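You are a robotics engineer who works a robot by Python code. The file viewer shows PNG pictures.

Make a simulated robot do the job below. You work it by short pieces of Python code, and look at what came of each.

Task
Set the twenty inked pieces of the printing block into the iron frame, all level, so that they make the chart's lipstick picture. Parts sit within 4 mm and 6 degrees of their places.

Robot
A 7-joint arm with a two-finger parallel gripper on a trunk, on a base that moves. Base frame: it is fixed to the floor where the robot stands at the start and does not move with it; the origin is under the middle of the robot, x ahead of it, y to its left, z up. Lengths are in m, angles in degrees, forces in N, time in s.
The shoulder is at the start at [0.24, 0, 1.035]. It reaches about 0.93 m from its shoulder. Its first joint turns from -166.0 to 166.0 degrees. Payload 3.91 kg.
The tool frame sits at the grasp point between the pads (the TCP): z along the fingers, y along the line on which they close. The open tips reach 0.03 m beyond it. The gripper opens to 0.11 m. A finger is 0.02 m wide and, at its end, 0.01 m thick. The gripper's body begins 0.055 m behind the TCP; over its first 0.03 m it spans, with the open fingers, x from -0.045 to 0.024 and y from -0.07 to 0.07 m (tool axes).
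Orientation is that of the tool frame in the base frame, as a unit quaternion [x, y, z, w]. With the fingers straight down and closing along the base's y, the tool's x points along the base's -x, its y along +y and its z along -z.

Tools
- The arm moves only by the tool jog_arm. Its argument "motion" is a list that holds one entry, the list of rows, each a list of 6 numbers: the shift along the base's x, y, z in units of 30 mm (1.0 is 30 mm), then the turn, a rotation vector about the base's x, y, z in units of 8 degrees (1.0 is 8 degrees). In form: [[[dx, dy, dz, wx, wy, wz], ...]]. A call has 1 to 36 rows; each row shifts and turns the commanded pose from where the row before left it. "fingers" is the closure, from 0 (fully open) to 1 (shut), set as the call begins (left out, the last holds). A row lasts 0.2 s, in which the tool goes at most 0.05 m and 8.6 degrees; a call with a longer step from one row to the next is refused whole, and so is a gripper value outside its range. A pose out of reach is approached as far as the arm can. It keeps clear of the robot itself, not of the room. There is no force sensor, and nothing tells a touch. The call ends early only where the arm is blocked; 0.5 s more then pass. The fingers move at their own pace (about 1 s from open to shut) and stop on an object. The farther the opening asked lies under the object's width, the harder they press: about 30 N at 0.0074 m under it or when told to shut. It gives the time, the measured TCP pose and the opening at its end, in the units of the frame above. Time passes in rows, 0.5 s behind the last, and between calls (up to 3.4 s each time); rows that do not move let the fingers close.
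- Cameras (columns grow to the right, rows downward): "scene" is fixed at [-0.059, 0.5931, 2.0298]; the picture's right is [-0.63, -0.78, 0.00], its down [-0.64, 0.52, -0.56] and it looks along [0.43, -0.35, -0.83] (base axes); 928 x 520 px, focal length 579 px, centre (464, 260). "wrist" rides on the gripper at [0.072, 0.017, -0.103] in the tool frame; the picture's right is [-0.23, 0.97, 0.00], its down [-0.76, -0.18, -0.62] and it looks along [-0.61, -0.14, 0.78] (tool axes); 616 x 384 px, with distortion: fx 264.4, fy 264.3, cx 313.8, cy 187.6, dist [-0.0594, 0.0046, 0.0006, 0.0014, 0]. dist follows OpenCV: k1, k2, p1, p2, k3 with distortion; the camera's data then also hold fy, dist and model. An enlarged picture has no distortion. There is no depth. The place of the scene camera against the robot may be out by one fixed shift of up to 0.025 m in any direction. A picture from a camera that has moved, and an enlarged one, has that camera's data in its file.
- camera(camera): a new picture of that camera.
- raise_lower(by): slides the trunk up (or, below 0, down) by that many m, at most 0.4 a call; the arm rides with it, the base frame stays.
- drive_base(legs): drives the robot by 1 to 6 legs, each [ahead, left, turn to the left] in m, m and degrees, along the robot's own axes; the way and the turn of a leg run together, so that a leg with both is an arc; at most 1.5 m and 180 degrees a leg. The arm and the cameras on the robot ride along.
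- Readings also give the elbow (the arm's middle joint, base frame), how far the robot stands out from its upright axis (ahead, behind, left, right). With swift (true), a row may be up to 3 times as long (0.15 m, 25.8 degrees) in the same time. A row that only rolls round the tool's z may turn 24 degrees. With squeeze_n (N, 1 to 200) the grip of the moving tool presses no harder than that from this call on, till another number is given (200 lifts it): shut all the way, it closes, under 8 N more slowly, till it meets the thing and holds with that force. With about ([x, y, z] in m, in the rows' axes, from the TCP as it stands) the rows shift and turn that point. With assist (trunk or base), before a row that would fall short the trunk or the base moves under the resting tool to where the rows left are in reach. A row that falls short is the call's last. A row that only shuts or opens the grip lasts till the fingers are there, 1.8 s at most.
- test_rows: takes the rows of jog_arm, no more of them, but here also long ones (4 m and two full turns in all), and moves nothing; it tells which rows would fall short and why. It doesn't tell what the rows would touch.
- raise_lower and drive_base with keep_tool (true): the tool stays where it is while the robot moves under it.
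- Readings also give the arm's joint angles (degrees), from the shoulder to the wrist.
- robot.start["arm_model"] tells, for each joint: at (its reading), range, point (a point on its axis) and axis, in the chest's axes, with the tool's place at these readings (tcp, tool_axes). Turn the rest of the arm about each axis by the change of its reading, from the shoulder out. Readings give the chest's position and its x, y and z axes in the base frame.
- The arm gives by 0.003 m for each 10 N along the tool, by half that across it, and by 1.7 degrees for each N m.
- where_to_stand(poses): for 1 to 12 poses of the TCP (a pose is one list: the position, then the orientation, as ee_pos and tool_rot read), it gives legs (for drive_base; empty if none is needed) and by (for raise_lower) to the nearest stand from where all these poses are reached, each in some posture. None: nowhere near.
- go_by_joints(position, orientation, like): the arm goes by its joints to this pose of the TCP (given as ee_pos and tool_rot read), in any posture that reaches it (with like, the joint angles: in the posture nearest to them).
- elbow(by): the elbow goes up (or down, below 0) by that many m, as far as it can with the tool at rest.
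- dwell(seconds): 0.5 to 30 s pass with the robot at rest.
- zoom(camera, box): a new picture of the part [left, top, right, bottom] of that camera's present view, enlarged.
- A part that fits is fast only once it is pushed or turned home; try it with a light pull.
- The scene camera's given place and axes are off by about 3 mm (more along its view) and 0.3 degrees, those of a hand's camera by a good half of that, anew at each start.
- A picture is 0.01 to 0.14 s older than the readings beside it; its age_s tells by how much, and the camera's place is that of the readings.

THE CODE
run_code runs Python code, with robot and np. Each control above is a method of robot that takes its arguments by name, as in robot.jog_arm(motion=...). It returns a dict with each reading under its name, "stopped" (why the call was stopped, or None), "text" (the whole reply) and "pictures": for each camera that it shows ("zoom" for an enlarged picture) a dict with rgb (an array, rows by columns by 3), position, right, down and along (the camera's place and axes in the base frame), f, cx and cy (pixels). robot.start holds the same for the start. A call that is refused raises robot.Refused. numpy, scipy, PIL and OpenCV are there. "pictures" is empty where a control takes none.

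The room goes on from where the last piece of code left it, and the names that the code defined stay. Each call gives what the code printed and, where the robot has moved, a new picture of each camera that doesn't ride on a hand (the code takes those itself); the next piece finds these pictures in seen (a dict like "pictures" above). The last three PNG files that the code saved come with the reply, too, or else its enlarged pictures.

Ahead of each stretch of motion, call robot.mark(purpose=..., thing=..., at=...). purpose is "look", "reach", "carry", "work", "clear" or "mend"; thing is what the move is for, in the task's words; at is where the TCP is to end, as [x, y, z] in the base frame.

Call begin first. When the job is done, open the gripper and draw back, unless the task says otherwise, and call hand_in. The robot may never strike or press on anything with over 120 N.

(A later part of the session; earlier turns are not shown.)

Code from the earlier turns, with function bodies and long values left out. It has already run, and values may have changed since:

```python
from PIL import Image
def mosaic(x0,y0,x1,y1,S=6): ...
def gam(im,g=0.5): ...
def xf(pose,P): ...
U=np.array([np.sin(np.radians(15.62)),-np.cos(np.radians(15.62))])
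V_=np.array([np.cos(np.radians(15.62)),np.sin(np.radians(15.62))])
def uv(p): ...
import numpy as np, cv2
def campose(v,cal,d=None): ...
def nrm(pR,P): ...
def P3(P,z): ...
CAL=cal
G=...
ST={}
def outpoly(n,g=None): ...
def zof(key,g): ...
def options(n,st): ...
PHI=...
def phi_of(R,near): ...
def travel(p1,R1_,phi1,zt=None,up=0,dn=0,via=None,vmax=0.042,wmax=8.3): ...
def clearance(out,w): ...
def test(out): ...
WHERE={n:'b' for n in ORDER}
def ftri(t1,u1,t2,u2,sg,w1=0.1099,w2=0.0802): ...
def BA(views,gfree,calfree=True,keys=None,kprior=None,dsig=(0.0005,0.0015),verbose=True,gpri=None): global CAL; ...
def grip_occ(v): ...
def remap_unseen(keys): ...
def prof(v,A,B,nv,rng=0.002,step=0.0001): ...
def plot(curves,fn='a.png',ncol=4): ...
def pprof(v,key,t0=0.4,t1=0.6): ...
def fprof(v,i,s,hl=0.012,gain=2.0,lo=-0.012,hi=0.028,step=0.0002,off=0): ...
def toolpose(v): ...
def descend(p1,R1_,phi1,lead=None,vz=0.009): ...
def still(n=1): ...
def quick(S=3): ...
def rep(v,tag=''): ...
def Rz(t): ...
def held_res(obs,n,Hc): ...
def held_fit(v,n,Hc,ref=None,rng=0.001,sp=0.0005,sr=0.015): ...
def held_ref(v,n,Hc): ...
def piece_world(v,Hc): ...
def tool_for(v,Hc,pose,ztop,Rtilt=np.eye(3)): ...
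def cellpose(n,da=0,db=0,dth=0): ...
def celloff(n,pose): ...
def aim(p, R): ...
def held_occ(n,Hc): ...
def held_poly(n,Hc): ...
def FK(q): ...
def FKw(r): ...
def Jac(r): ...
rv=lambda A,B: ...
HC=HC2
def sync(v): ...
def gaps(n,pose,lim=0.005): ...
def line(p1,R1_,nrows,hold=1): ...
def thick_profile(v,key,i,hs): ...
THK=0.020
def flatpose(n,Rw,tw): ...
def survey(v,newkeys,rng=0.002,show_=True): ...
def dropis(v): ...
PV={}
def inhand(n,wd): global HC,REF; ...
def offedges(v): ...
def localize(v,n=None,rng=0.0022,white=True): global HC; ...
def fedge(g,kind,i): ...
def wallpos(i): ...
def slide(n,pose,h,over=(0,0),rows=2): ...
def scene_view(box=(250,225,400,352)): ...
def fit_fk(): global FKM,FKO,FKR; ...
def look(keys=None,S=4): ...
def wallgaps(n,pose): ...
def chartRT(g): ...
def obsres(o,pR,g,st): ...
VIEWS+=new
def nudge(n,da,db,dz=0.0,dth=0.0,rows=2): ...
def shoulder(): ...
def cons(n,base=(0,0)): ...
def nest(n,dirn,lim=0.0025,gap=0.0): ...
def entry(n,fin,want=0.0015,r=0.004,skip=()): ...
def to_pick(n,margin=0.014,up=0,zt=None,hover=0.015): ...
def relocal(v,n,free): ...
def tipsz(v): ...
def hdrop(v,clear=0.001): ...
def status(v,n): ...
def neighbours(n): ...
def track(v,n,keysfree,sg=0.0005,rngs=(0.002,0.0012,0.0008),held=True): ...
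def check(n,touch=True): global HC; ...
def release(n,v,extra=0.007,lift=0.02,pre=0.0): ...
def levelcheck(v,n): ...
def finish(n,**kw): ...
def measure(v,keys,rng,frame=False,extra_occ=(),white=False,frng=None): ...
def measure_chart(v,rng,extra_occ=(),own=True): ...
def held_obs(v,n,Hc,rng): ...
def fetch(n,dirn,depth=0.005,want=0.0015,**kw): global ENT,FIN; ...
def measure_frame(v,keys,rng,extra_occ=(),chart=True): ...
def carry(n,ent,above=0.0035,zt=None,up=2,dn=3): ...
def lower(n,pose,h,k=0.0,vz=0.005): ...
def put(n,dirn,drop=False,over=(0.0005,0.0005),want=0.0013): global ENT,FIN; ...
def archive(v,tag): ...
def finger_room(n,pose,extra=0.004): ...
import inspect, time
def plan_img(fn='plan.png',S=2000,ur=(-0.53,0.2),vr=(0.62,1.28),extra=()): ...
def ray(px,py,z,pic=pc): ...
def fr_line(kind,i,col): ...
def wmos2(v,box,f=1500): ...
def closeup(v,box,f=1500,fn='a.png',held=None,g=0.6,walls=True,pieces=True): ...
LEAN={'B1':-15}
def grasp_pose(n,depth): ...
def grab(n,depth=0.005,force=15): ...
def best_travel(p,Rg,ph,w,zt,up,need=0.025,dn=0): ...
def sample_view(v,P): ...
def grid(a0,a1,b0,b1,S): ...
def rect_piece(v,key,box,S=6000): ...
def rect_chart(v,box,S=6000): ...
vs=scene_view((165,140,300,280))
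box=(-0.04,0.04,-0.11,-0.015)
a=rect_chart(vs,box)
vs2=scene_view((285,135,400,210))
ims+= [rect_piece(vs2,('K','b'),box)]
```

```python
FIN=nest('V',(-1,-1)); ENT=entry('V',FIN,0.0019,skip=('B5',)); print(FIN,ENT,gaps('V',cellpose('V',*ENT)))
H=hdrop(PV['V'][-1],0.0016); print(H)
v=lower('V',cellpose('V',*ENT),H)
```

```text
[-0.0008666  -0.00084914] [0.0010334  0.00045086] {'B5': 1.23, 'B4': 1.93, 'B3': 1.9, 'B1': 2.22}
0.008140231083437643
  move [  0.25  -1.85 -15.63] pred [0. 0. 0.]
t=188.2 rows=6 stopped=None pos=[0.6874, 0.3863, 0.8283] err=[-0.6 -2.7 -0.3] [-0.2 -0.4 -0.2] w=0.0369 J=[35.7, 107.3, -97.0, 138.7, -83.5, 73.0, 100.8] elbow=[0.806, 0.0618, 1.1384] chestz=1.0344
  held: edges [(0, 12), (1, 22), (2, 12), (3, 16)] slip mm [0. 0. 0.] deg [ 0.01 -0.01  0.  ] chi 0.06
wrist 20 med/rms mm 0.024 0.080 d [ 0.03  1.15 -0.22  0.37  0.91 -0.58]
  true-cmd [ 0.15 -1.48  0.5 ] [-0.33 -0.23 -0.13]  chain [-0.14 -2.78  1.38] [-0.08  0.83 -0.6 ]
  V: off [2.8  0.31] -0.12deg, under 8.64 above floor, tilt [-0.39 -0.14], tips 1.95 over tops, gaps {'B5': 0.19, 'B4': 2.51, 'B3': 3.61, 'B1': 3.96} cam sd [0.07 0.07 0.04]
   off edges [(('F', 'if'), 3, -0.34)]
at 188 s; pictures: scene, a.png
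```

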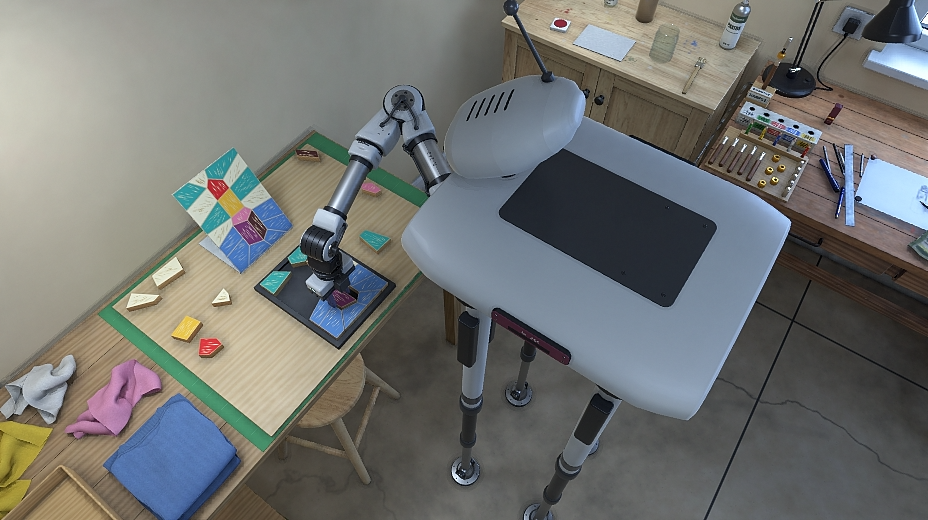

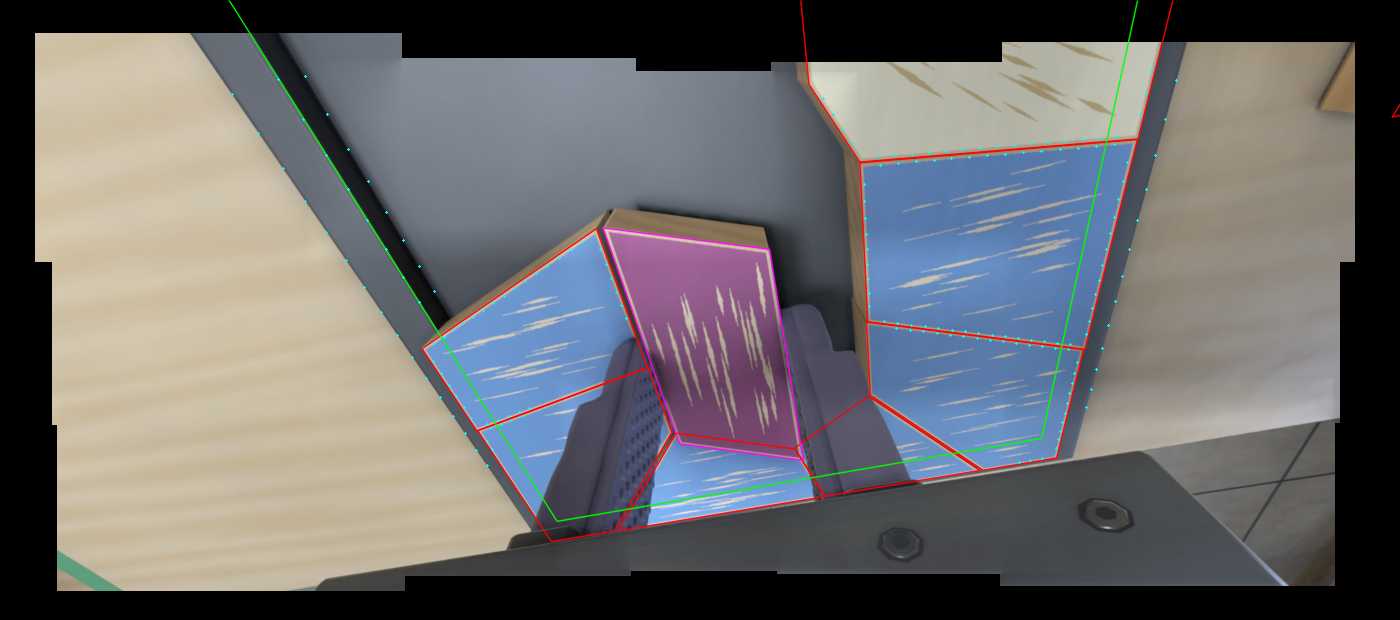

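```python
v=slide('V',cellpose('V',*FIN),hdrop(PV['V'][-1],0.0012),over=(-0.0007,-0.0003))
```

```text
move [-2.39  3.54 -0.89] [0.34 0.24 0.12]
t=188.9 rows=3 stopped=None pos=[0.6844, 0.3913, 0.8277] err=[-1.3  0.2 -0.5] [-0.26 -0.07 -0.08] w=0.0369 J=[35.0, 107.0, -97.1, 138.4, -83.6, 72.9, 101.2] elbow=[0.8069, 0.0689, 1.1364] chestz=1.0344
  held: edges [(0, 12), (1, 22), (2, 12), (3, 16)] slip mm [0.02 0.   0.  ] deg [ 0. -0. -0.] chi 0.05
wrist 19 med/rms mm 0.024 0.078 d [0.53 1.07 0.29 1.64 0.94 1.03]
   moved B3 [-0.46 -0.85  0.94] -> [-0.79 -0.8   2.78] sd [0.19 0.09 8.01]
  true-cmd [ 0.51 -0.21 -0.16] [-0.13  0.03 -0.07]  chain [ 0.36 -2.99  1.22] [-0.22  0.86 -0.67]
  V: off [-1.12 -0.77] -0.07deg, under 7.59 above floor, tilt [-0.12  0.06], tips 1.01 over tops, gaps {'B5': 1.76, 'B4': -0.02, 'B3': 0.06, 'B1': 0.1} cam sd [0.07 0.07 0.04]
   off edges [(('F', 'if'), 3, -0.33)]
at 189 s; pictures: scene, a.png
```

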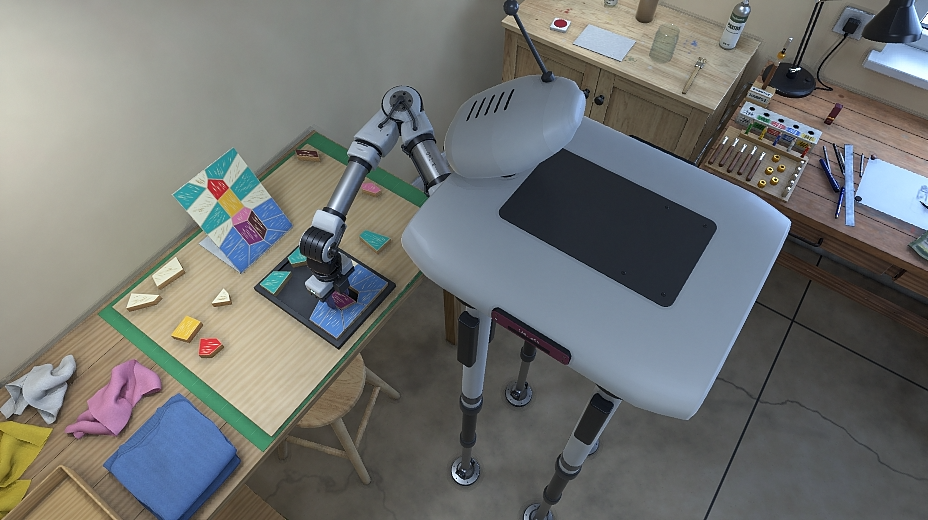

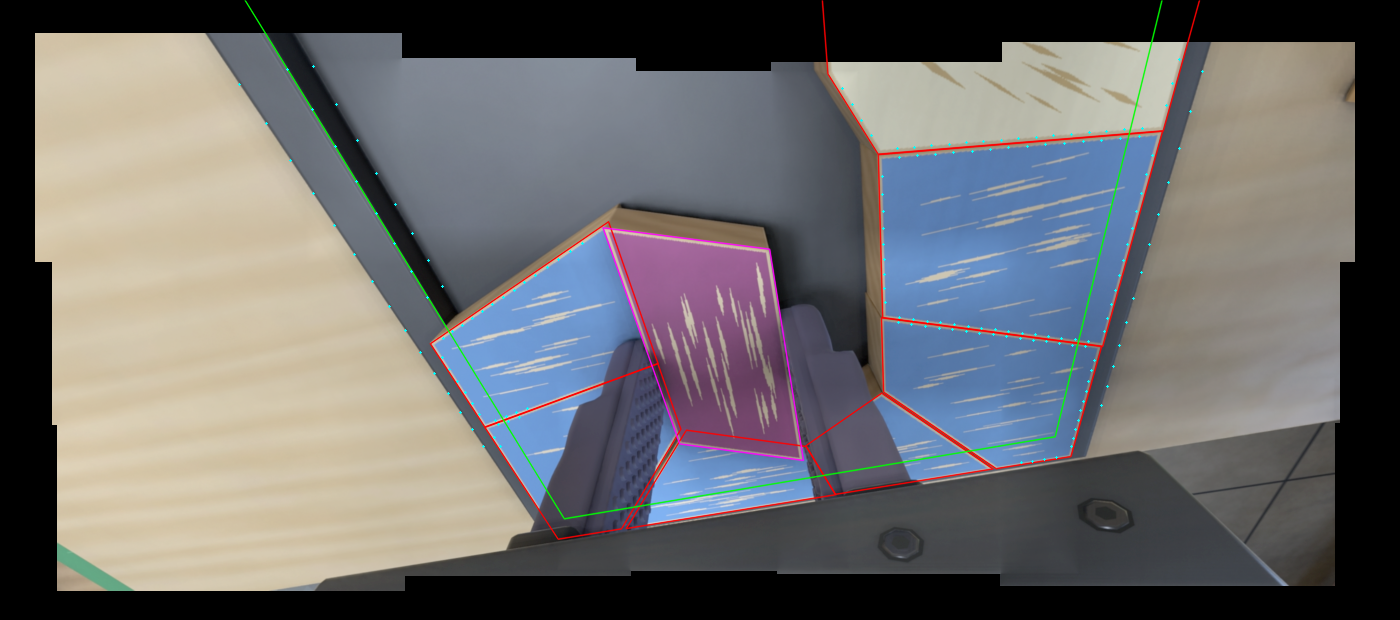

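```python
finish('V')
print([ (r[3],np.round(r[:2],2),round(r[2]*1000,2)) for r in cons('K')])
for ph0,lean in ((-136,0),(44,0),(-136,-8),(44,8)):
    PHI['K']=(ph0,ph0+152); LEAN['K']=lean
    p,Rg,ph,wd=grasp_pose('K',-0.015); out=travel(p,Rg,ph,zt=G['ZF']+0.058); p2=grasp_pose('K',0.004)[0]
    print(ph0,lean,uv(-Rg[:2,2]).round(2),len(out),clearance(out,0.04),test(out+[(p2,Rg,ph)]))
```

```text
t=190.5 rows=5 stopped=None pos=[0.6847, 0.3913, 0.8476] err=[-1.5  0.4 -0.4] [ 0.34 -0.15  0.1 ] w=0.0438 J=[36.4, 108.3, -93.6, 138.6, -80.5, 73.7, 100.1] elbow=[0.804, 0.0611, 1.1459] chestz=1.0344
wrist 29 med/rms mm 0.033 0.066 d [ 0.6   0.17 -0.73  0.45  0.96  1.84]
   moved V [-1.12 -0.77 -1.23] -> [-0.61 -0.63 -2.7 ] sd [0.04 0.04 1.1 ]
   moved B4 [ 0.67 -1.02  0.61] -> [ 0.08 -0.96  0.3 ] sd [0.04 0.06 1.84]
  true-cmd [-0.04  0.47 -0.21] [ 0.56 -0.05  0.12]  chain [ 0.32 -2.51  1.01] [ 0.34  0.81 -0.55]
   off edges [(('F', 'if'), 3, -0.26)]
   level V: edges 4 dz -0.83+-0.22 tilt [-0.4  -0.01] [0.23 0.37]
  SET V [-0.61 -0.63] -0.15 {'B5': 1.32, 'B4': 0.48, 'B3': 0.52, 'B1': 0.61}
[('B5', array([-0.53,  0.85]), np.float64(1.12)), ('B4', array([0.39, 0.92]), np.float64(1.44)), ('B6', array([-1., -0.]), np.float64(0.75)), ('B2', array([-1., -0.]), np.float64(1.04)), ('W5', array([-0.87, -0.49]), np.float64(0.23)), ('V', array([1., 0.]), np.float64(0.9))]
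-136 0 [0. 0.] 20 0.044 every row is in reach
44 0 [0. 0.] 16 0.047 every row is in reach
-136 -8 [ 0.07 -0.12] 20 0.049 every row is in reach
44 8 [ 0.07 -0.12] 16 0.057 every row is in reach
at 191 s; pictures: scene, z.png
```

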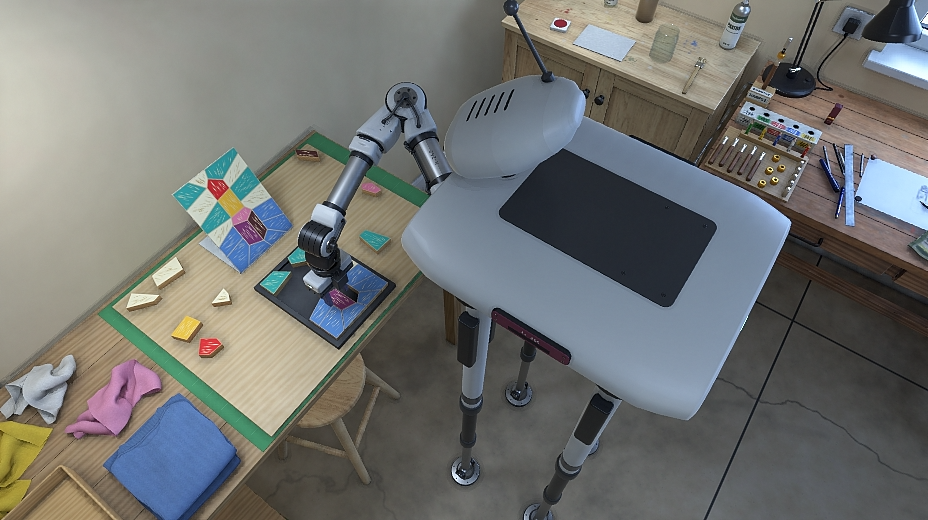

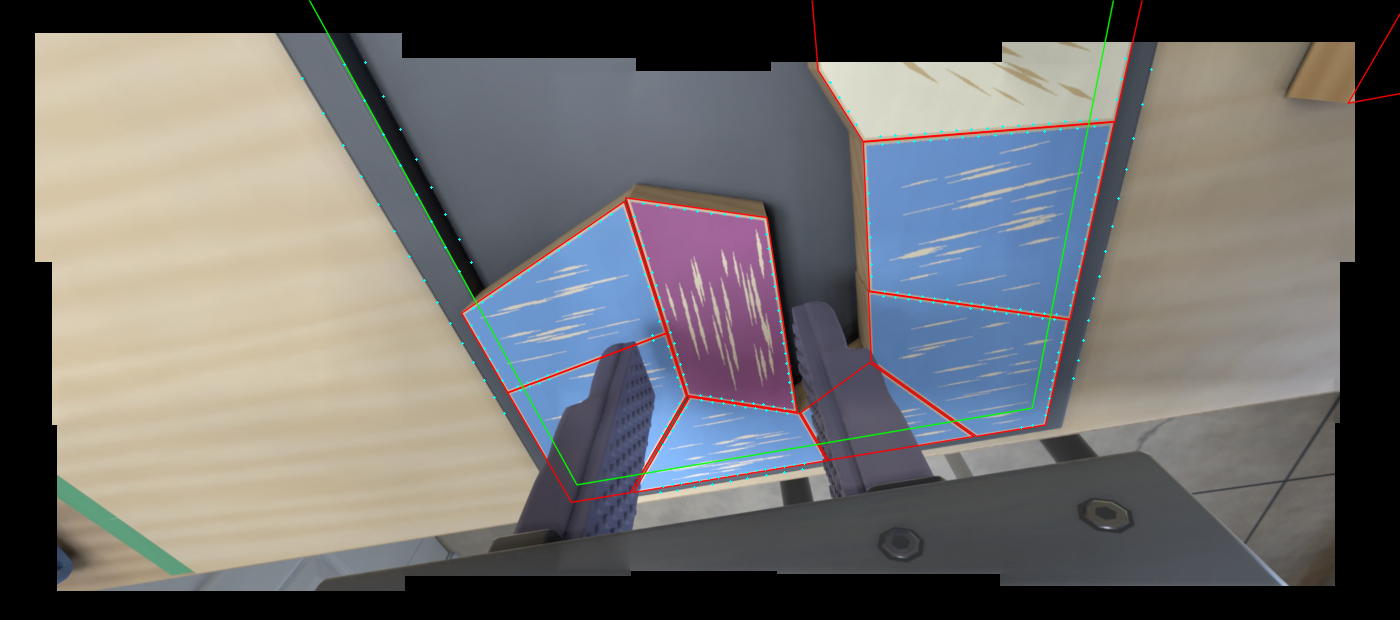

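```python
PHI['K']=(-136,16); LEAN['K']=0; CH0=np.array([-0.0008,-0.002,0.0012])
v=to_pick('K')
```

```text
K rows 21 phi -136 chart 0.044 0.0 0.0 every row is in reach
t=195.0 rows=21 stopped=None pos=[1.1735, 0.1921, 0.8367] err=[-2.5 -2.4  2.6] [ 0.02  0.26 -0.02] w=0.0397 J=[29.4, 97.5, -111.5, 37.5, -68.0, 83.6, 156.7] elbow=[0.8295, 0.0966, 1.0689] chestz=1.036
wrist 4 med/rms mm 0.049 0.056 d [ 0.22 -0.25  0.66  0.46  0.34 -0.12]
   ('K', 'b') shift [0.4  0.08] 0.03 deg sd [0.52 0.53 1.59]
  true-cmd [-2.77 -1.65  2.69] [0.05 0.32 0.01]  chain [-2.45 -4.16  3.7 ] [ 0.4   1.13 -0.54]
at 195 s; pictures: scene, a.png
```

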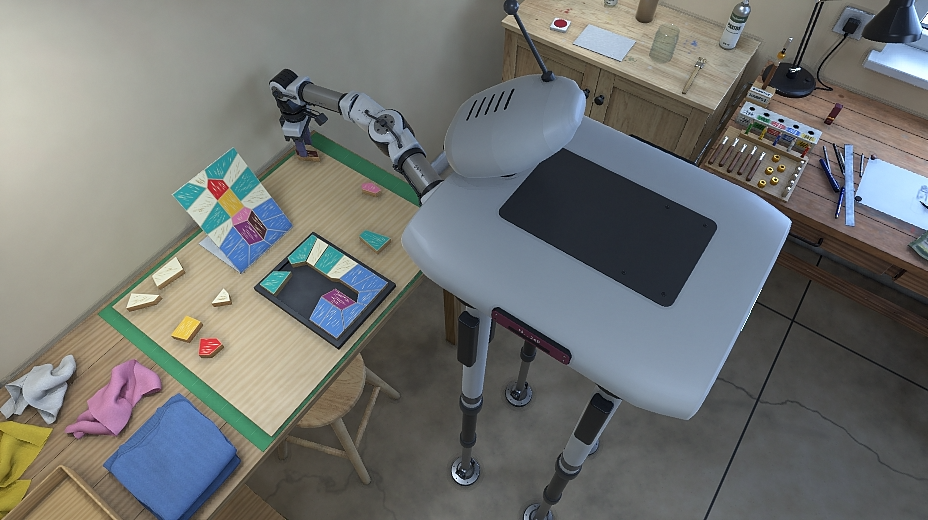

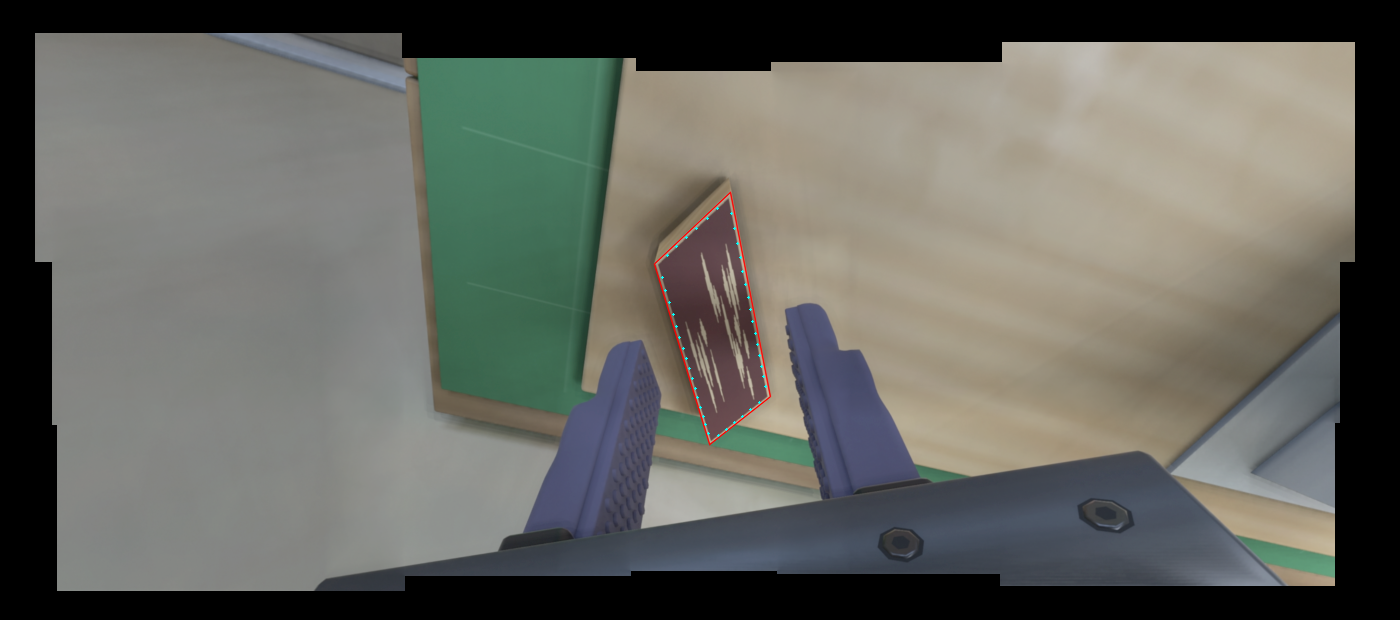

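```python
v=grab('K',depth=0.0038)
ENT=entry('K',np.array([0,-0.0007]),0.002); print(ENT,gaps('K',cellpose('K',*ENT)))
v=carry('K',ENT,above=0.003)
```

```text
room [(0.007, 'K'), (0.1769, 'P')]
  pred [ 0.99  1.29 -1.5 ]
t=196.2 rows=5 stopped=None pos=[1.1769, 0.195, 0.8125] err=[ 1.5  1.7 -4.3] [ 0.09 -0.21  0.05] w=0.0397 J=[28.9, 95.6, -112.0, 36.8, -68.8, 81.3, 156.5] elbow=[0.8277, 0.1002, 1.0593] chestz=1.036
wrist 4 med/rms mm 0.042 0.057 d [ 0.01  0.98  1.29  0.68 -0.44  0.29]
  true-cmd [ 1.08  1.37 -3.  ] [ 0.1  -0.36  0.07]  chain [-1.38 -2.79  0.7 ] [ 0.49  0.76 -0.47]
  depth before closing 5.30
t=197.6 rows=1 stopped=None pos=[1.177, 0.1948, 0.8126] err=[ 0.5  0.1 -1.2] [-0.01  0.15 -0.02] w=0.0246 J=[28.9, 95.6, -112.0, 36.8, -68.8, 81.3, 156.5] elbow=[0.8277, 0.1002, 1.0593] chestz=1.036
wrist 4 med/rms mm 0.010 0.037 d [ 0.07  0.61  1.25  0.89 -0.45  0.27]
  ref res [(0, 7, -0.009), (1, 10, -0.039), (2, 8, -0.003), (3, 22, -0.06)]
  true-cmd [ 0.12 -0.57  0.09] [ 0.   -0.03 -0.01]  chain [-1.25 -3.36  0.79] [ 0.5   0.74 -0.48]
  width 24.6 of 25.6, depth 5.21, moved [ 0.41 -0.76] 0.22 cam sd [0.49 0.49 0.14 0.97 0.95 1.2 ]
[-0.0002 -0.0006] {'B5': 0.71, 'B4': 0.81, 'B6': 0.95, 'B2': 1.24, 'W5': 0.7, 'V': 0.7}
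K carry rows 26 phi 16 chart 0.056 0.0 0.0 every row is in reach
t=202.9 rows=26 stopped=None pos=[0.6951, 0.3585, 0.8456] err=[-0.5 -0.5  2.7] [ 0.08 -0.02 -0.14] w=0.0246 J=[43.2, 104.0, -92.2, 141.1, -82.5, 77.6, 96.8] elbow=[0.7996, 0.0176, 1.1208] chestz=1.035
  held: edges [(0, 7), (1, 10), (2, 8), (3, 22)] slip mm [-0.    0.02 -0.  ] deg [-0.01 -0.06  0.  ] chi 0.06
wrist 25 med/rms mm 0.012 0.085 d [-0.47 -1.    1.87 -0.93 -0.33  1.08]
   moved B6 [ 0.43 -0.93  1.35] -> [ 0.28 -0.87  3.97] sd [0.05 0.06 2.54]
  true-cmd [1.01 0.31 1.69] [-0.   -0.02 -0.11]  chain [-0.24 -3.05  2.48] [ 0.49  0.71 -0.59]
  K: off [-0.2   0.49] -0.10deg, under 24.68 above floor, tilt [-0.07 -0.01], tips 17.51 over tops, gaps {'B5': 1.7, 'B4': 1.84, 'B6': 0.71, 'B2': 1.03, 'W5': 0.07, 'V': 0.64} cam sd [0.07 0.1  0.04]
   off edges [(('F', 'if'), 3, -0.37)]
at 203 s; pictures: scene, g.png, a.png
```

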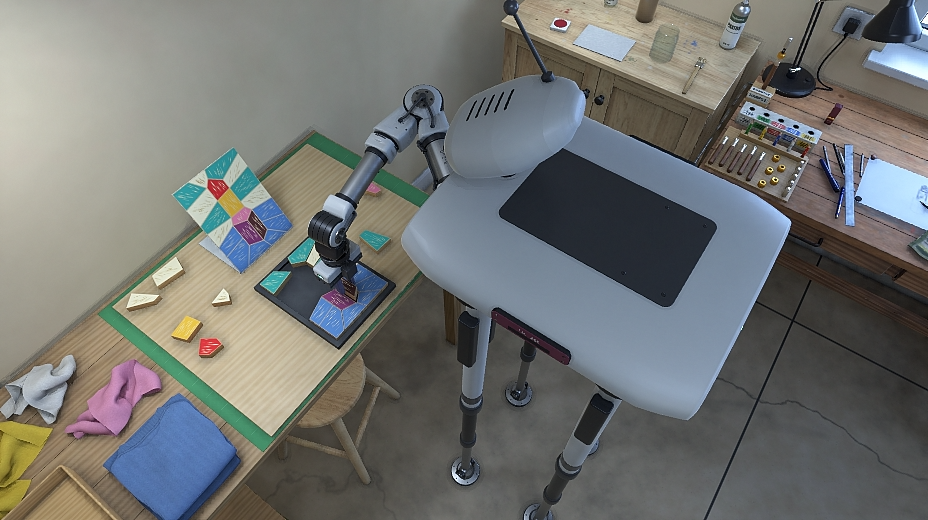

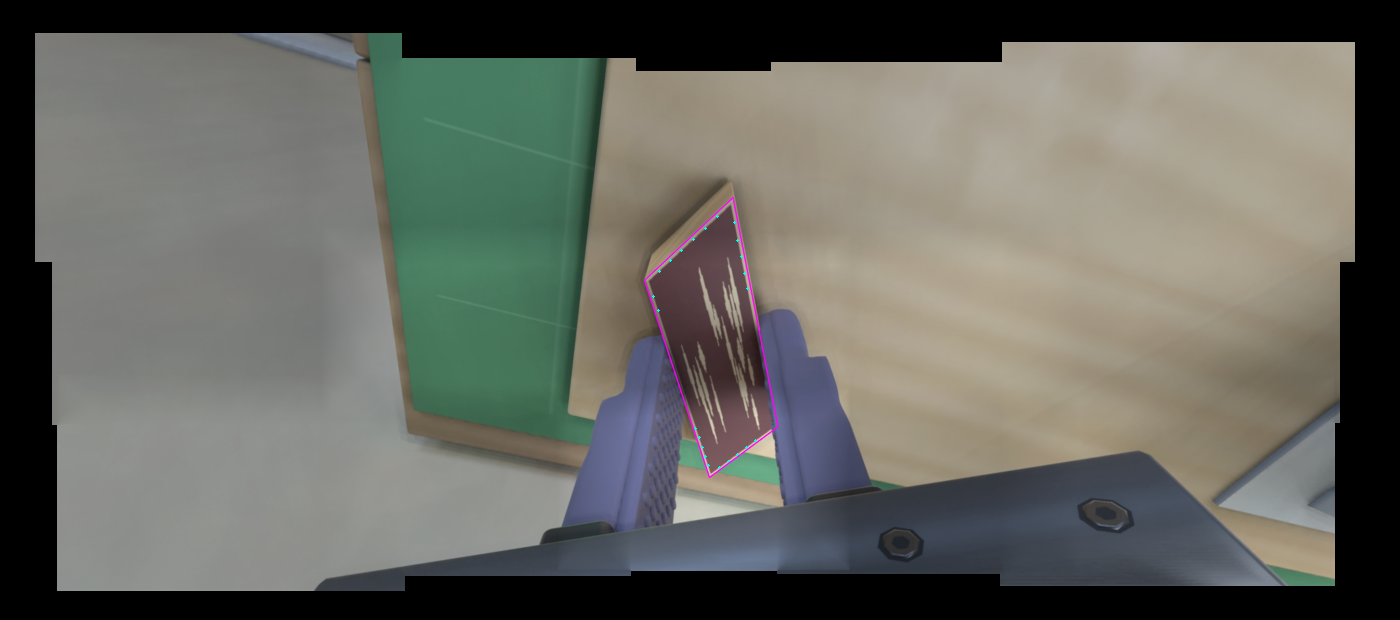

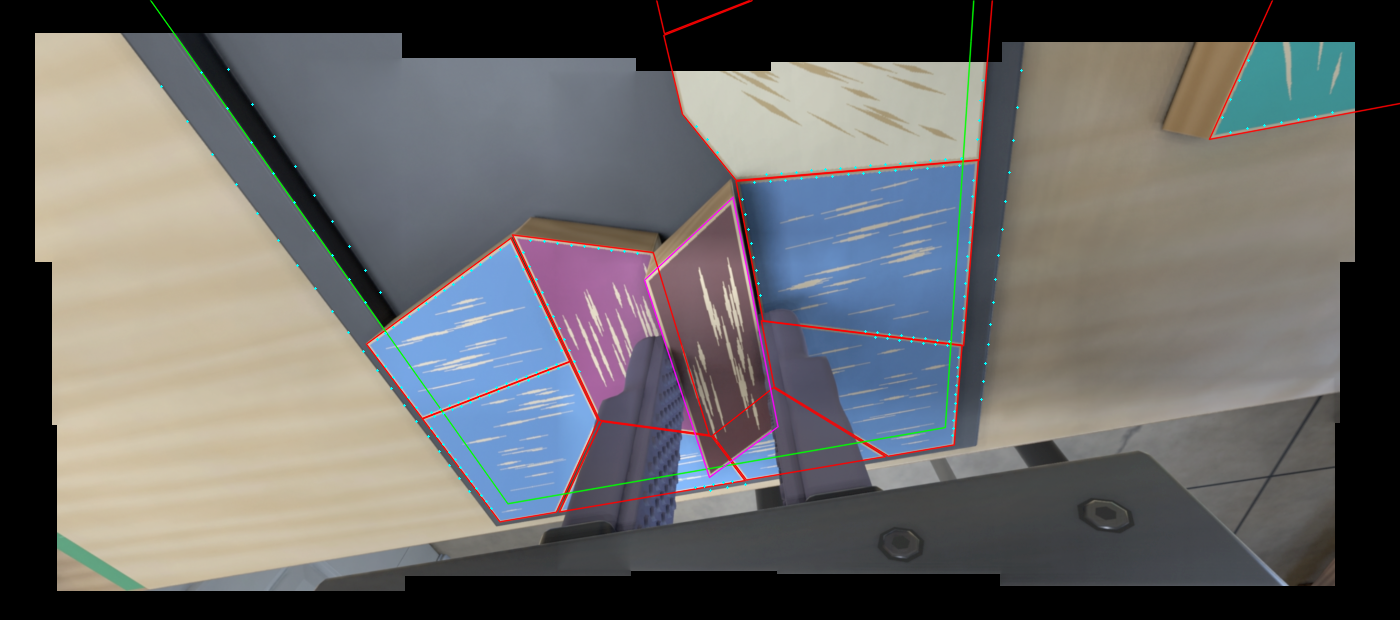

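```python
ENT=entry('K',np.array([0,-0.0007]),0.002); print(ENT,gaps('K',cellpose('K',*ENT)))
v=slide('K',cellpose('K',*ENT),0.0198,rows=2)
```

```text
[-0.00015 -0.00065] {'B5': 0.65, 'B4': 0.81, 'B6': 0.65, 'B2': 1.05, 'W5': 0.64, 'V': 0.64}
  move [-1.06 -0.41 -4.88] [0.06 0.02 0.1 ]
t=203.8 rows=3 stopped=None pos=[0.6948, 0.3587, 0.8393] err=[-0.7 -0.2 -0.4] [ 0.02 -0.02 -0.25] w=0.0246 J=[43.0, 103.7, -93.2, 141.1, -83.4, 77.2, 97.1] elbow=[0.7956, 0.02, 1.1165] chestz=1.035
  held: edges [(0, 7), (1, 10), (2, 8), (3, 22)] slip mm [-0.  0.  0.] deg [ 0. -0.  0.] chi 0.06
wrist 27 med/rms mm 0.012 0.087 d [ 0.51  0.62 -0.58 -0.55  0.39 -1.39]
  true-cmd [ 0.91  0.28 -0.65] [-0.06 -0.   -0.15]  chain [ 0.67 -2.76  1.83] [ 0.43  0.71 -0.74]
  K: off [-0.13  0.29] -0.15deg, under 19.16 above floor, tilt [-0.07  0.01], tips 11.98 over tops, gaps {'B5': 1.53, 'B4': 1.66, 'B6': 0.63, 'B2': 0.93, 'W5': 0.08, 'V': 0.74} cam sd [0.07 0.1  0.04]
   off edges [(('F', 'ot'), 0, -0.18), (('F', 'if'), 3, -0.36)]
at 204 s; pictures: scene, a.png
```

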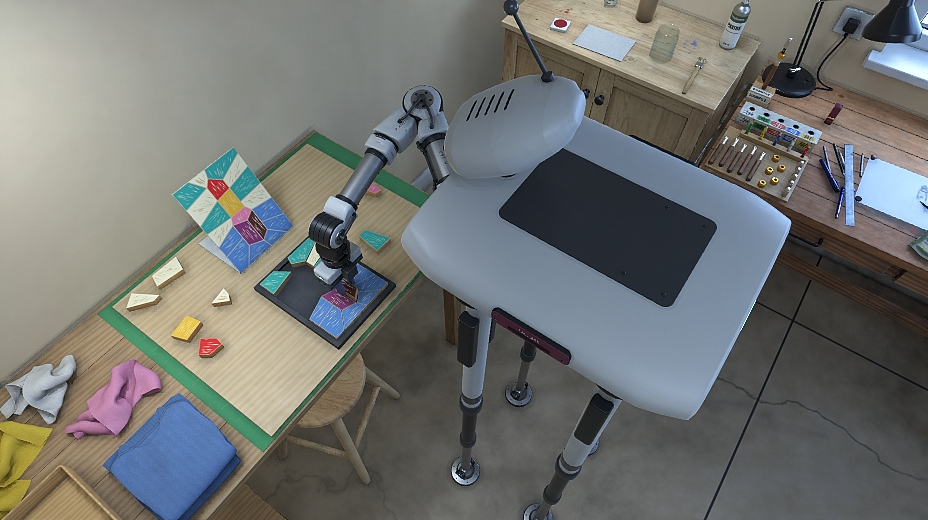

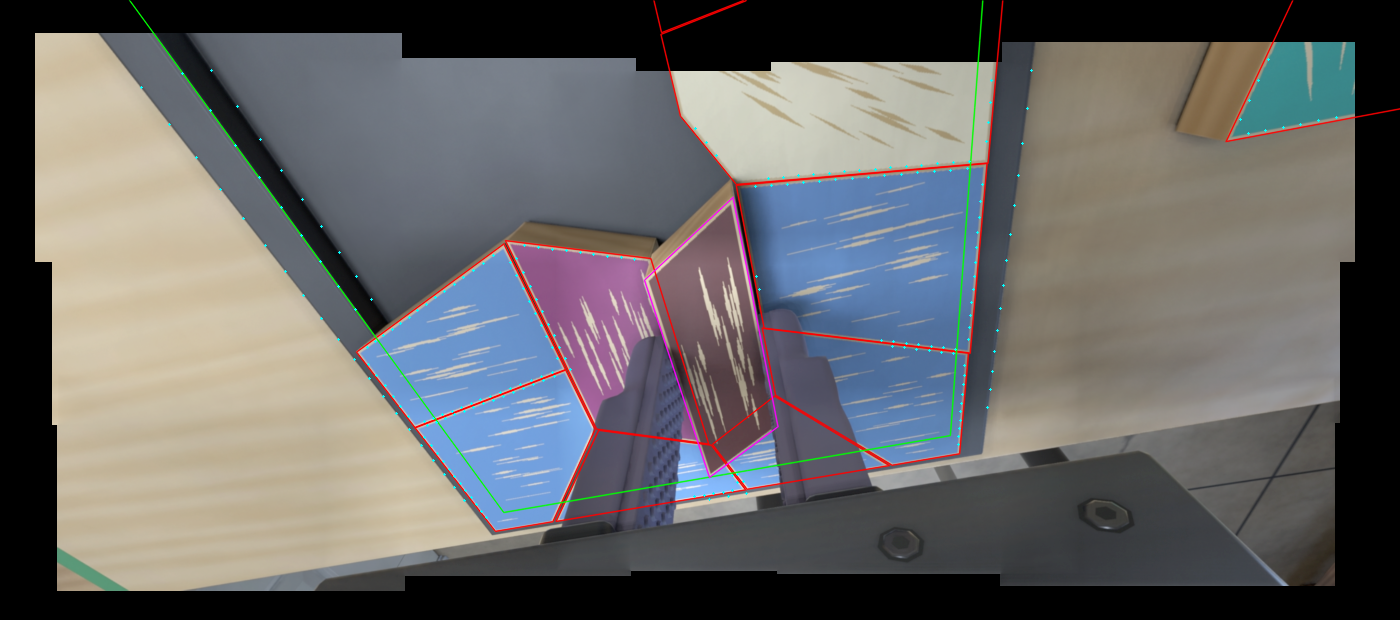

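```python
v=lower('K',cellpose('K',-0.00015,-0.0009),hdrop(PV['K'][-1],0.0014),vz=0.004)
```

```text
move [ -1.15  -0.35 -10.56] pred [0. 0. 0.]
t=204.9 rows=5 stopped=None pos=[0.6927, 0.3586, 0.8283] err=[-2.6 -0.2 -0.2] [ 0.02 -0.03 -0.25] w=0.0246 J=[42.5, 103.1, -95.2, 141.5, -85.5, 76.4, 97.9] elbow=[0.7992, 0.0216, 1.1129] chestz=1.035
  held: edges [(0, 7), (1, 10), (2, 8), (3, 22)] slip mm [0. 0. 0.] deg [ 0. -0.  0.] chi 0.05
wrist 24 med/rms mm 0.012 0.089 d [-0.21  0.08  0.95  0.55  0.15 -0.96]
   moved B5 [ 0.17 -0.76  0.74] -> [ 1.   -0.5   1.44] sd [0.42 0.28 9.16]
  true-cmd [-1.28 -0.46 -0.58] [-0.09 -0.06 -0.13]  chain [-0.61 -3.22  1.25] [ 0.34  0.65 -0.87]
  K: off [ 0.02 -2.23] -0.13deg, under 8.02 above floor, tilt [-0.1  -0.04], tips 0.86 over tops, gaps {'B5': -0.47, 'B4': -0.05, 'B6': 0.59, 'B2': 0.89, 'W5': 1.25, 'V': 0.89} cam sd [0.07 0.09 0.04]
   off edges [(('F', 'if'), 3, -0.36)]
at 205 s; pictures: scene, a.png
```

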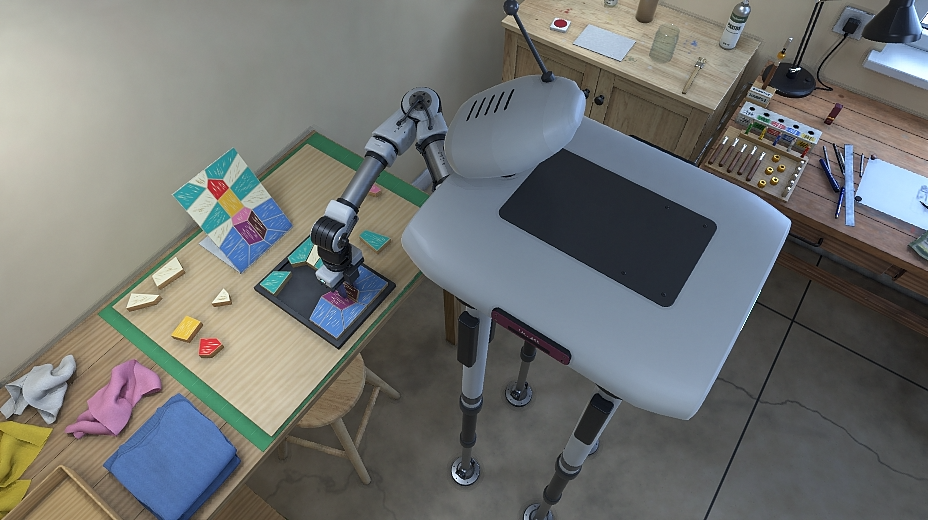

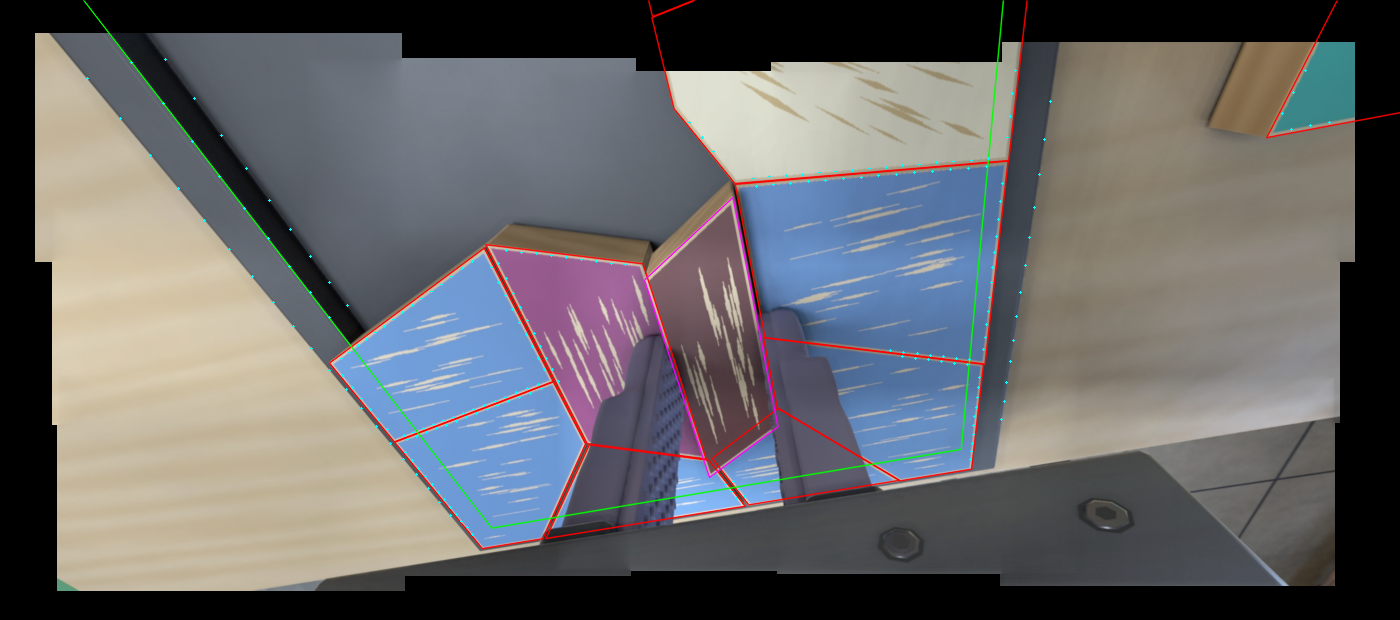

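```python
finish('K')
for n in WHERE:
    if WHERE[n]=='f': of=celloff(n,ST[(n,'f')]); print(n,(of[:2]*1000).round(2),np.degrees(of[2]).round(2))
```

```text
t=206.5 rows=5 stopped=None pos=[0.6936, 0.3574, 0.8476] err=[-0.4 -1.  -0.3] [-0.12  0.    0.22] w=0.0318 J=[43.5, 104.3, -91.8, 141.4, -82.0, 77.6, 96.6] elbow=[0.7976, 0.0191, 1.1219] chestz=1.035
wrist 36 med/rms mm 0.021 0.081 d [ 0.67  0.5   0.32  1.75  1.5  -0.28]
   moved K [ 0.02 -2.23 -2.25] -> [-0.1  -1.94  1.33] sd [0.04 0.04 1.02]
   moved B5 [ 1.   -0.5   1.44] -> [ 1.11 -0.91  1.8 ] sd [0.05 0.04 3.59]
  true-cmd [ 1.14 -0.62 -0.99] [-0.    0.03  0.25]  chain [ 0.53 -3.84  0.26] [ 0.34  0.68 -0.62]
   off edges [(('F', 'if'), 3, -0.35)]
   level K: edges 4 dz -1.33+-0.31 tilt [-0.9  -0.79] [0.31 0.57]
  SET K [-0.1  -1.94] 0.08 {'B5': 0.13, 'B4': 0.05, 'B6': 0.74, 'B2': 1.18, 'W5': 1.34, 'V': 0.71}
T1 [-0.75  0.78] 0.1
B5 [ 1.11 -0.91] 0.1
T2 [0.75 0.93] -0.02
B4 [ 0.08 -0.95] -0.06
B6 [ 0.38 -0.86] 0.16
B2 [ 0.71 -1.46] 0.12
W5 [ 0.71 -1.96] 0.14
T4 [ 0.77 -2.46] 0.03
B3 [-0.79 -0.83] 0.12
W3 [ 0.49 -0.71] 0.68
B1 [-0.85 -1.33] 0.06
V [-0.64 -0.75] -0.35
K [-0.1  -1.94] 0.08
at 207 s; pictures: scene, z.png
```

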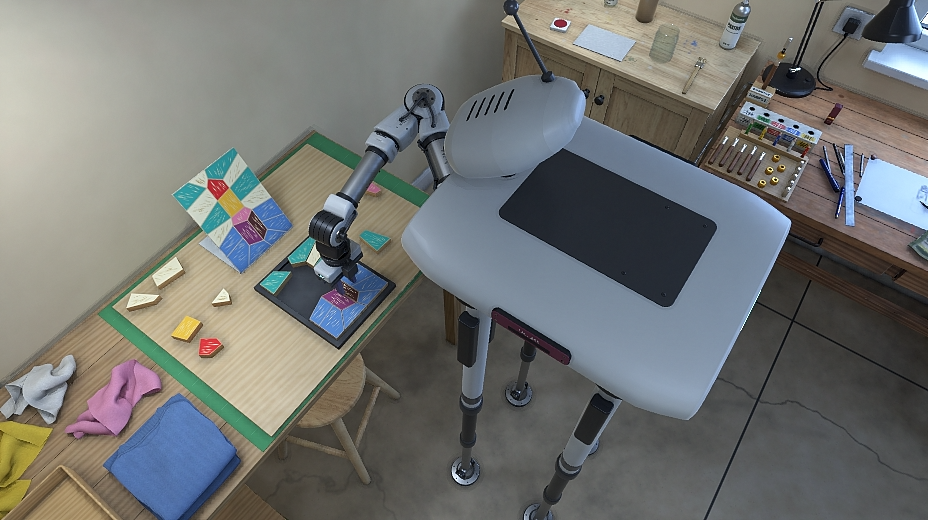

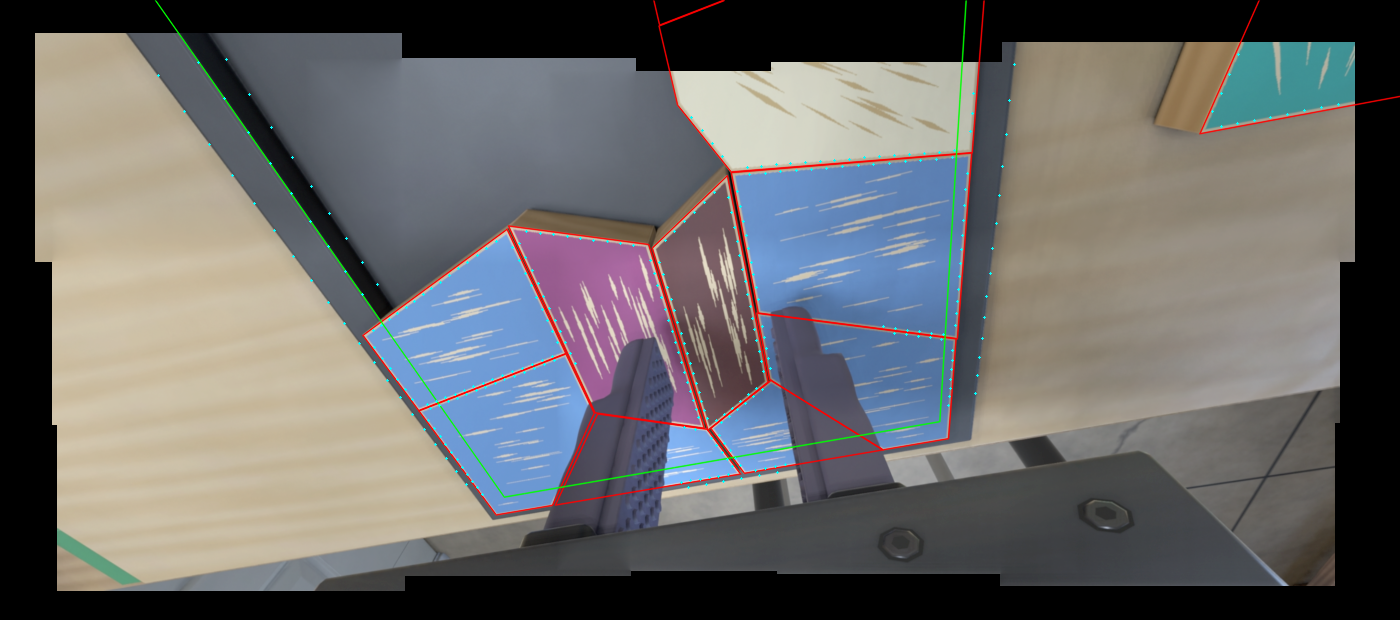

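```python
CH0=np.array([-0.0004,-0.0028,0.0012])
print(PHI['P'],options('P',np.array([-0.28,0.495]))[0][:2])
v=to_pick('P')
print([(o['key'],o['i'],len(o['xy']),round(float(obsres(o,campose(v,CAL),G,ST).mean()*1000),2)) for o in v['obs']])
```

```text
(29, -74) (np.float64(-150.7492962851129), np.float64(105.6195816556957))
P rows 13 phi 29 chart 0.158 0.0 0.0 every row is in reach
t=209.4 rows=13 stopped=None pos=[0.9464, 0.1212, 0.8358] err=[-1.6 -0.7  1.7] [-0.03  0.11  0.18] w=0.0455 J=[73.1, 98.2, -95.2, 109.0, -83.9, 82.5, 21.2] elbow=[0.6904, -0.1332, 1.0843] chestz=1.0351
wrist 14 med/rms mm 0.035 0.152 d [ 0.65  0.23 -0.99 -0.   -0.58 -1.53]
   ('P', 'b') shift [0.07 0.18] -0.05 deg sd [0.1  0.11 1.73]
   off edges [(('W5', 'f'), 2, 0.55), (('W3', 'f'), 1, 0.52)]
  true-cmd [-0.9   0.51  0.87] [0.1  0.12 0.17]  chain [-0.36 -3.33  1.13] [ 0.44  0.8  -0.45]
[(('W5', 'f'), 2, 4, 0.55), (('W5', 'f'), 3, 15, 0.05), (('T4', 'f'), 0, 14, 0.04), (('T4', 'f'), 1, 12, -0.11), (('T4', 'f'), 2, 4, -0.04), (('W3', 'f'), 0, 3, -0.02), (('W3', 'f'), 1, 3, 0.52), (('P', 'b'), 0, 9, 0.0), (('P', 'b'), 1, 4, 0.09), (('P', 'b'), 2, 3, 0.02), (('P', 'b'), 3, 10, -0.01), (('P', 'b'), 4, 4, 0.03), (('T3', 'b'), 0, 6, 0.0), (('T3', 'b'), 3, 5, 0.01)]
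at 209 s; pictures: scene, a.png
```

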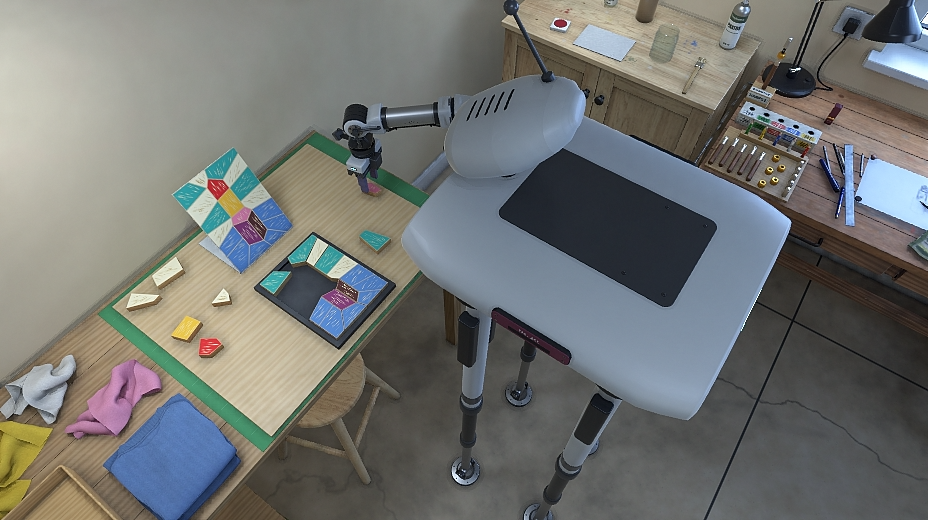

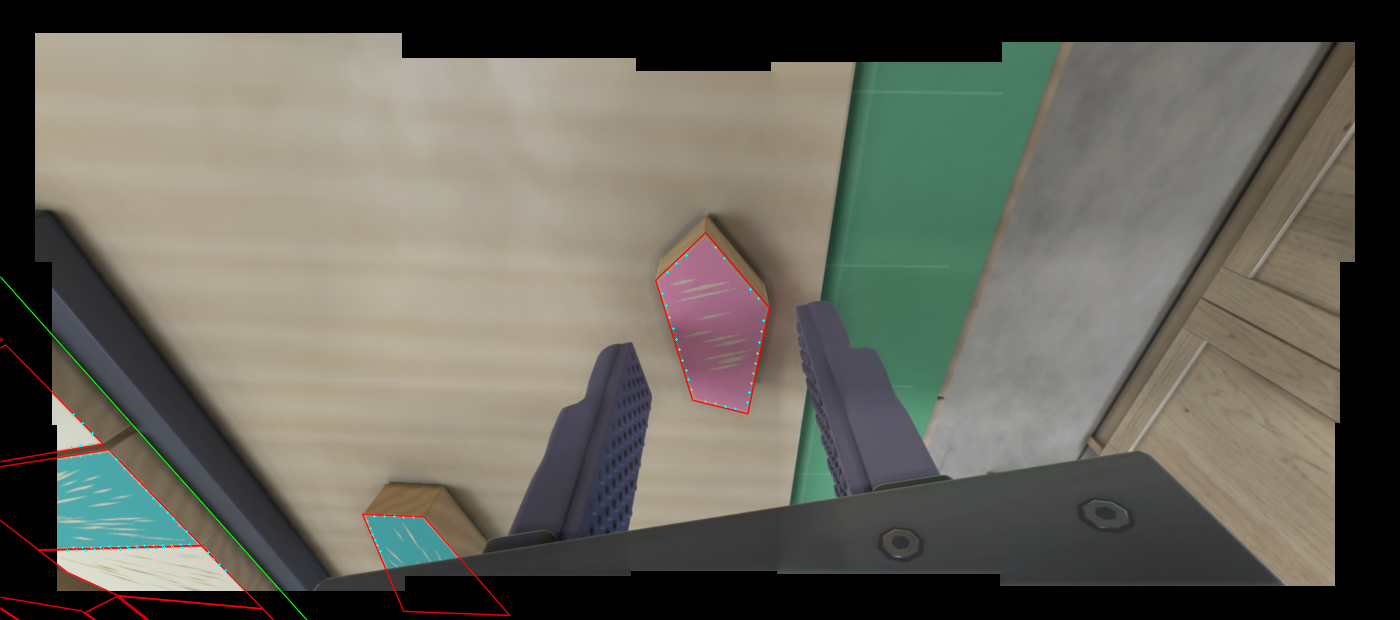

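```python
v=grab('P',depth=0.004)
FIN=nest('P',(1,-1)); ENT=entry('P',FIN,0.0019); print('  fin',(FIN*1000).round(2),gaps('P',cellpose('P',*FIN)),'entry',(ENT*1000).round(2),gaps('P',cellpose('P',*ENT)))
print([(r[3],np.round(r[:2],2),round(r[2]*1000,2)) for r in cons('P')])
sh=uv(shoulder()[:2]); ST3=np.array([-0.28,0.497]); d=ST3-sh; print(d)
for n in ['W4','T3','W2','Y','R','W1']: print(n,[(round(a),round(b)) for a,b,_,_ in options(n,ST3)],'pick dist',np.linalg.norm(uv(grasp_pose(n,0)[0][:2])-ST3).round(3),'place',np.linalg.norm(uv(options(n,ST3)[0][3])-ST3).round(3))
p,Rg=tool_for(v,HC,cellpose('P',*ENT),G['ZF']+THK+0.016); ph=phi_of(Rg,PHI['P'][1]); pp=p-np.r_[d[0]*U+d[1]*V_,0]
out=travel(pp,Rg,ph,zt=pp[2],up=2); print(len(out),clearance(out,0.03),test(out))
```

```text
room [(0.0071, 'P'), (0.1054, 'T3')]
  pred [-0.02  0.32  0.04]
t=210.7 rows=5 stopped=None pos=[0.9481, 0.1225, 0.8138] err=[-0.   0.8 -1.3] [-0.5  -0.37 -0.48] w=0.0455 J=[72.5, 96.9, -97.4, 109.0, -86.3, 80.8, 22.4] elbow=[0.6956, -0.1321, 1.0753] chestz=1.0351
wrist 6 med/rms mm 0.019 0.048 d [-0.03  0.96 -0.7   0.51  0.24 -1.08]
  true-cmd [ 0.69  2.14 -1.06] [-0.23 -0.35 -0.32]  chain [ 0.32 -1.19  0.07] [ 0.21  0.46 -0.77]
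  depth before closing 5.10
t=212.1 rows=1 stopped=None pos=[0.9482, 0.1226, 0.8137] err=[-0.6 -1.3 -0.3] [-0.27 -0.02 -0.16] w=0.0307 J=[72.5, 96.9, -97.4, 109.0, -86.3, 80.8, 22.4] elbow=[0.6956, -0.1321, 1.0753] chestz=1.0351
wrist 6 med/rms mm 0.027 0.052 d [ 0.26  1.12 -0.81  1.01 -0.02 -1.46]
  ref res [(0, 10, -0.03), (1, 6, -0.116), (2, 3, -0.03), (3, 7, 0.034), (4, 5, 0.044)]
  true-cmd [ 0.33  0.25 -0.25] [ 0.03 -0.02 -0.02]  chain [ 0.65 -0.95 -0.18] [ 0.25  0.43 -0.79]
  width 30.7 of 31.2, depth 5.35, moved [-0.15  1.13] 0.17 cam sd [0.48 0.39 0.14 0.73 0.85 1.14]
  fin [ 0.94 -1.53] {'B2': 0.62, 'W5': 0.0, 'B1': 2.3, 'V': 0.0, 'K': 0.5} entry [-0.66 -0.18] {'B2': 2.57, 'W5': 0.74, 'B1': 1.71, 'V': 0.71, 'K': 2.45}
[('B2', array([-0.47,  0.88]), np.float64(2.41)), ('W5', array([-0.87, -0.49]), np.float64(0.07)), ('B1', array([0.34, 0.94]), np.float64(2.1)), ('V', array([0.35, 0.94]), np.float64(1.1)), ('K', array([-0.47,  0.88]), np.float64(2.29))]
[-0.26204946  0.00166325]
W4 [(-38, 16), (142, 196)] pick dist 0.699 place 0.329
T3 [(-77, 16), (103, 196)] pick dist 0.431 place 0.356
W2 [(-3, 196), (177, 16)] pick dist 0.696 place 0.397
Y [(-62, 196), (118, 16)] pick dist 0.55 place 0.372
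R [(52, 196), (232, 16)] pick dist 0.475 place 0.42
W1 [(-63, -74), (117, 106)] pick dist 0.514 place 0.45
16 0.186 every row is in reach
at 212 s; pictures: scene, g.png
```

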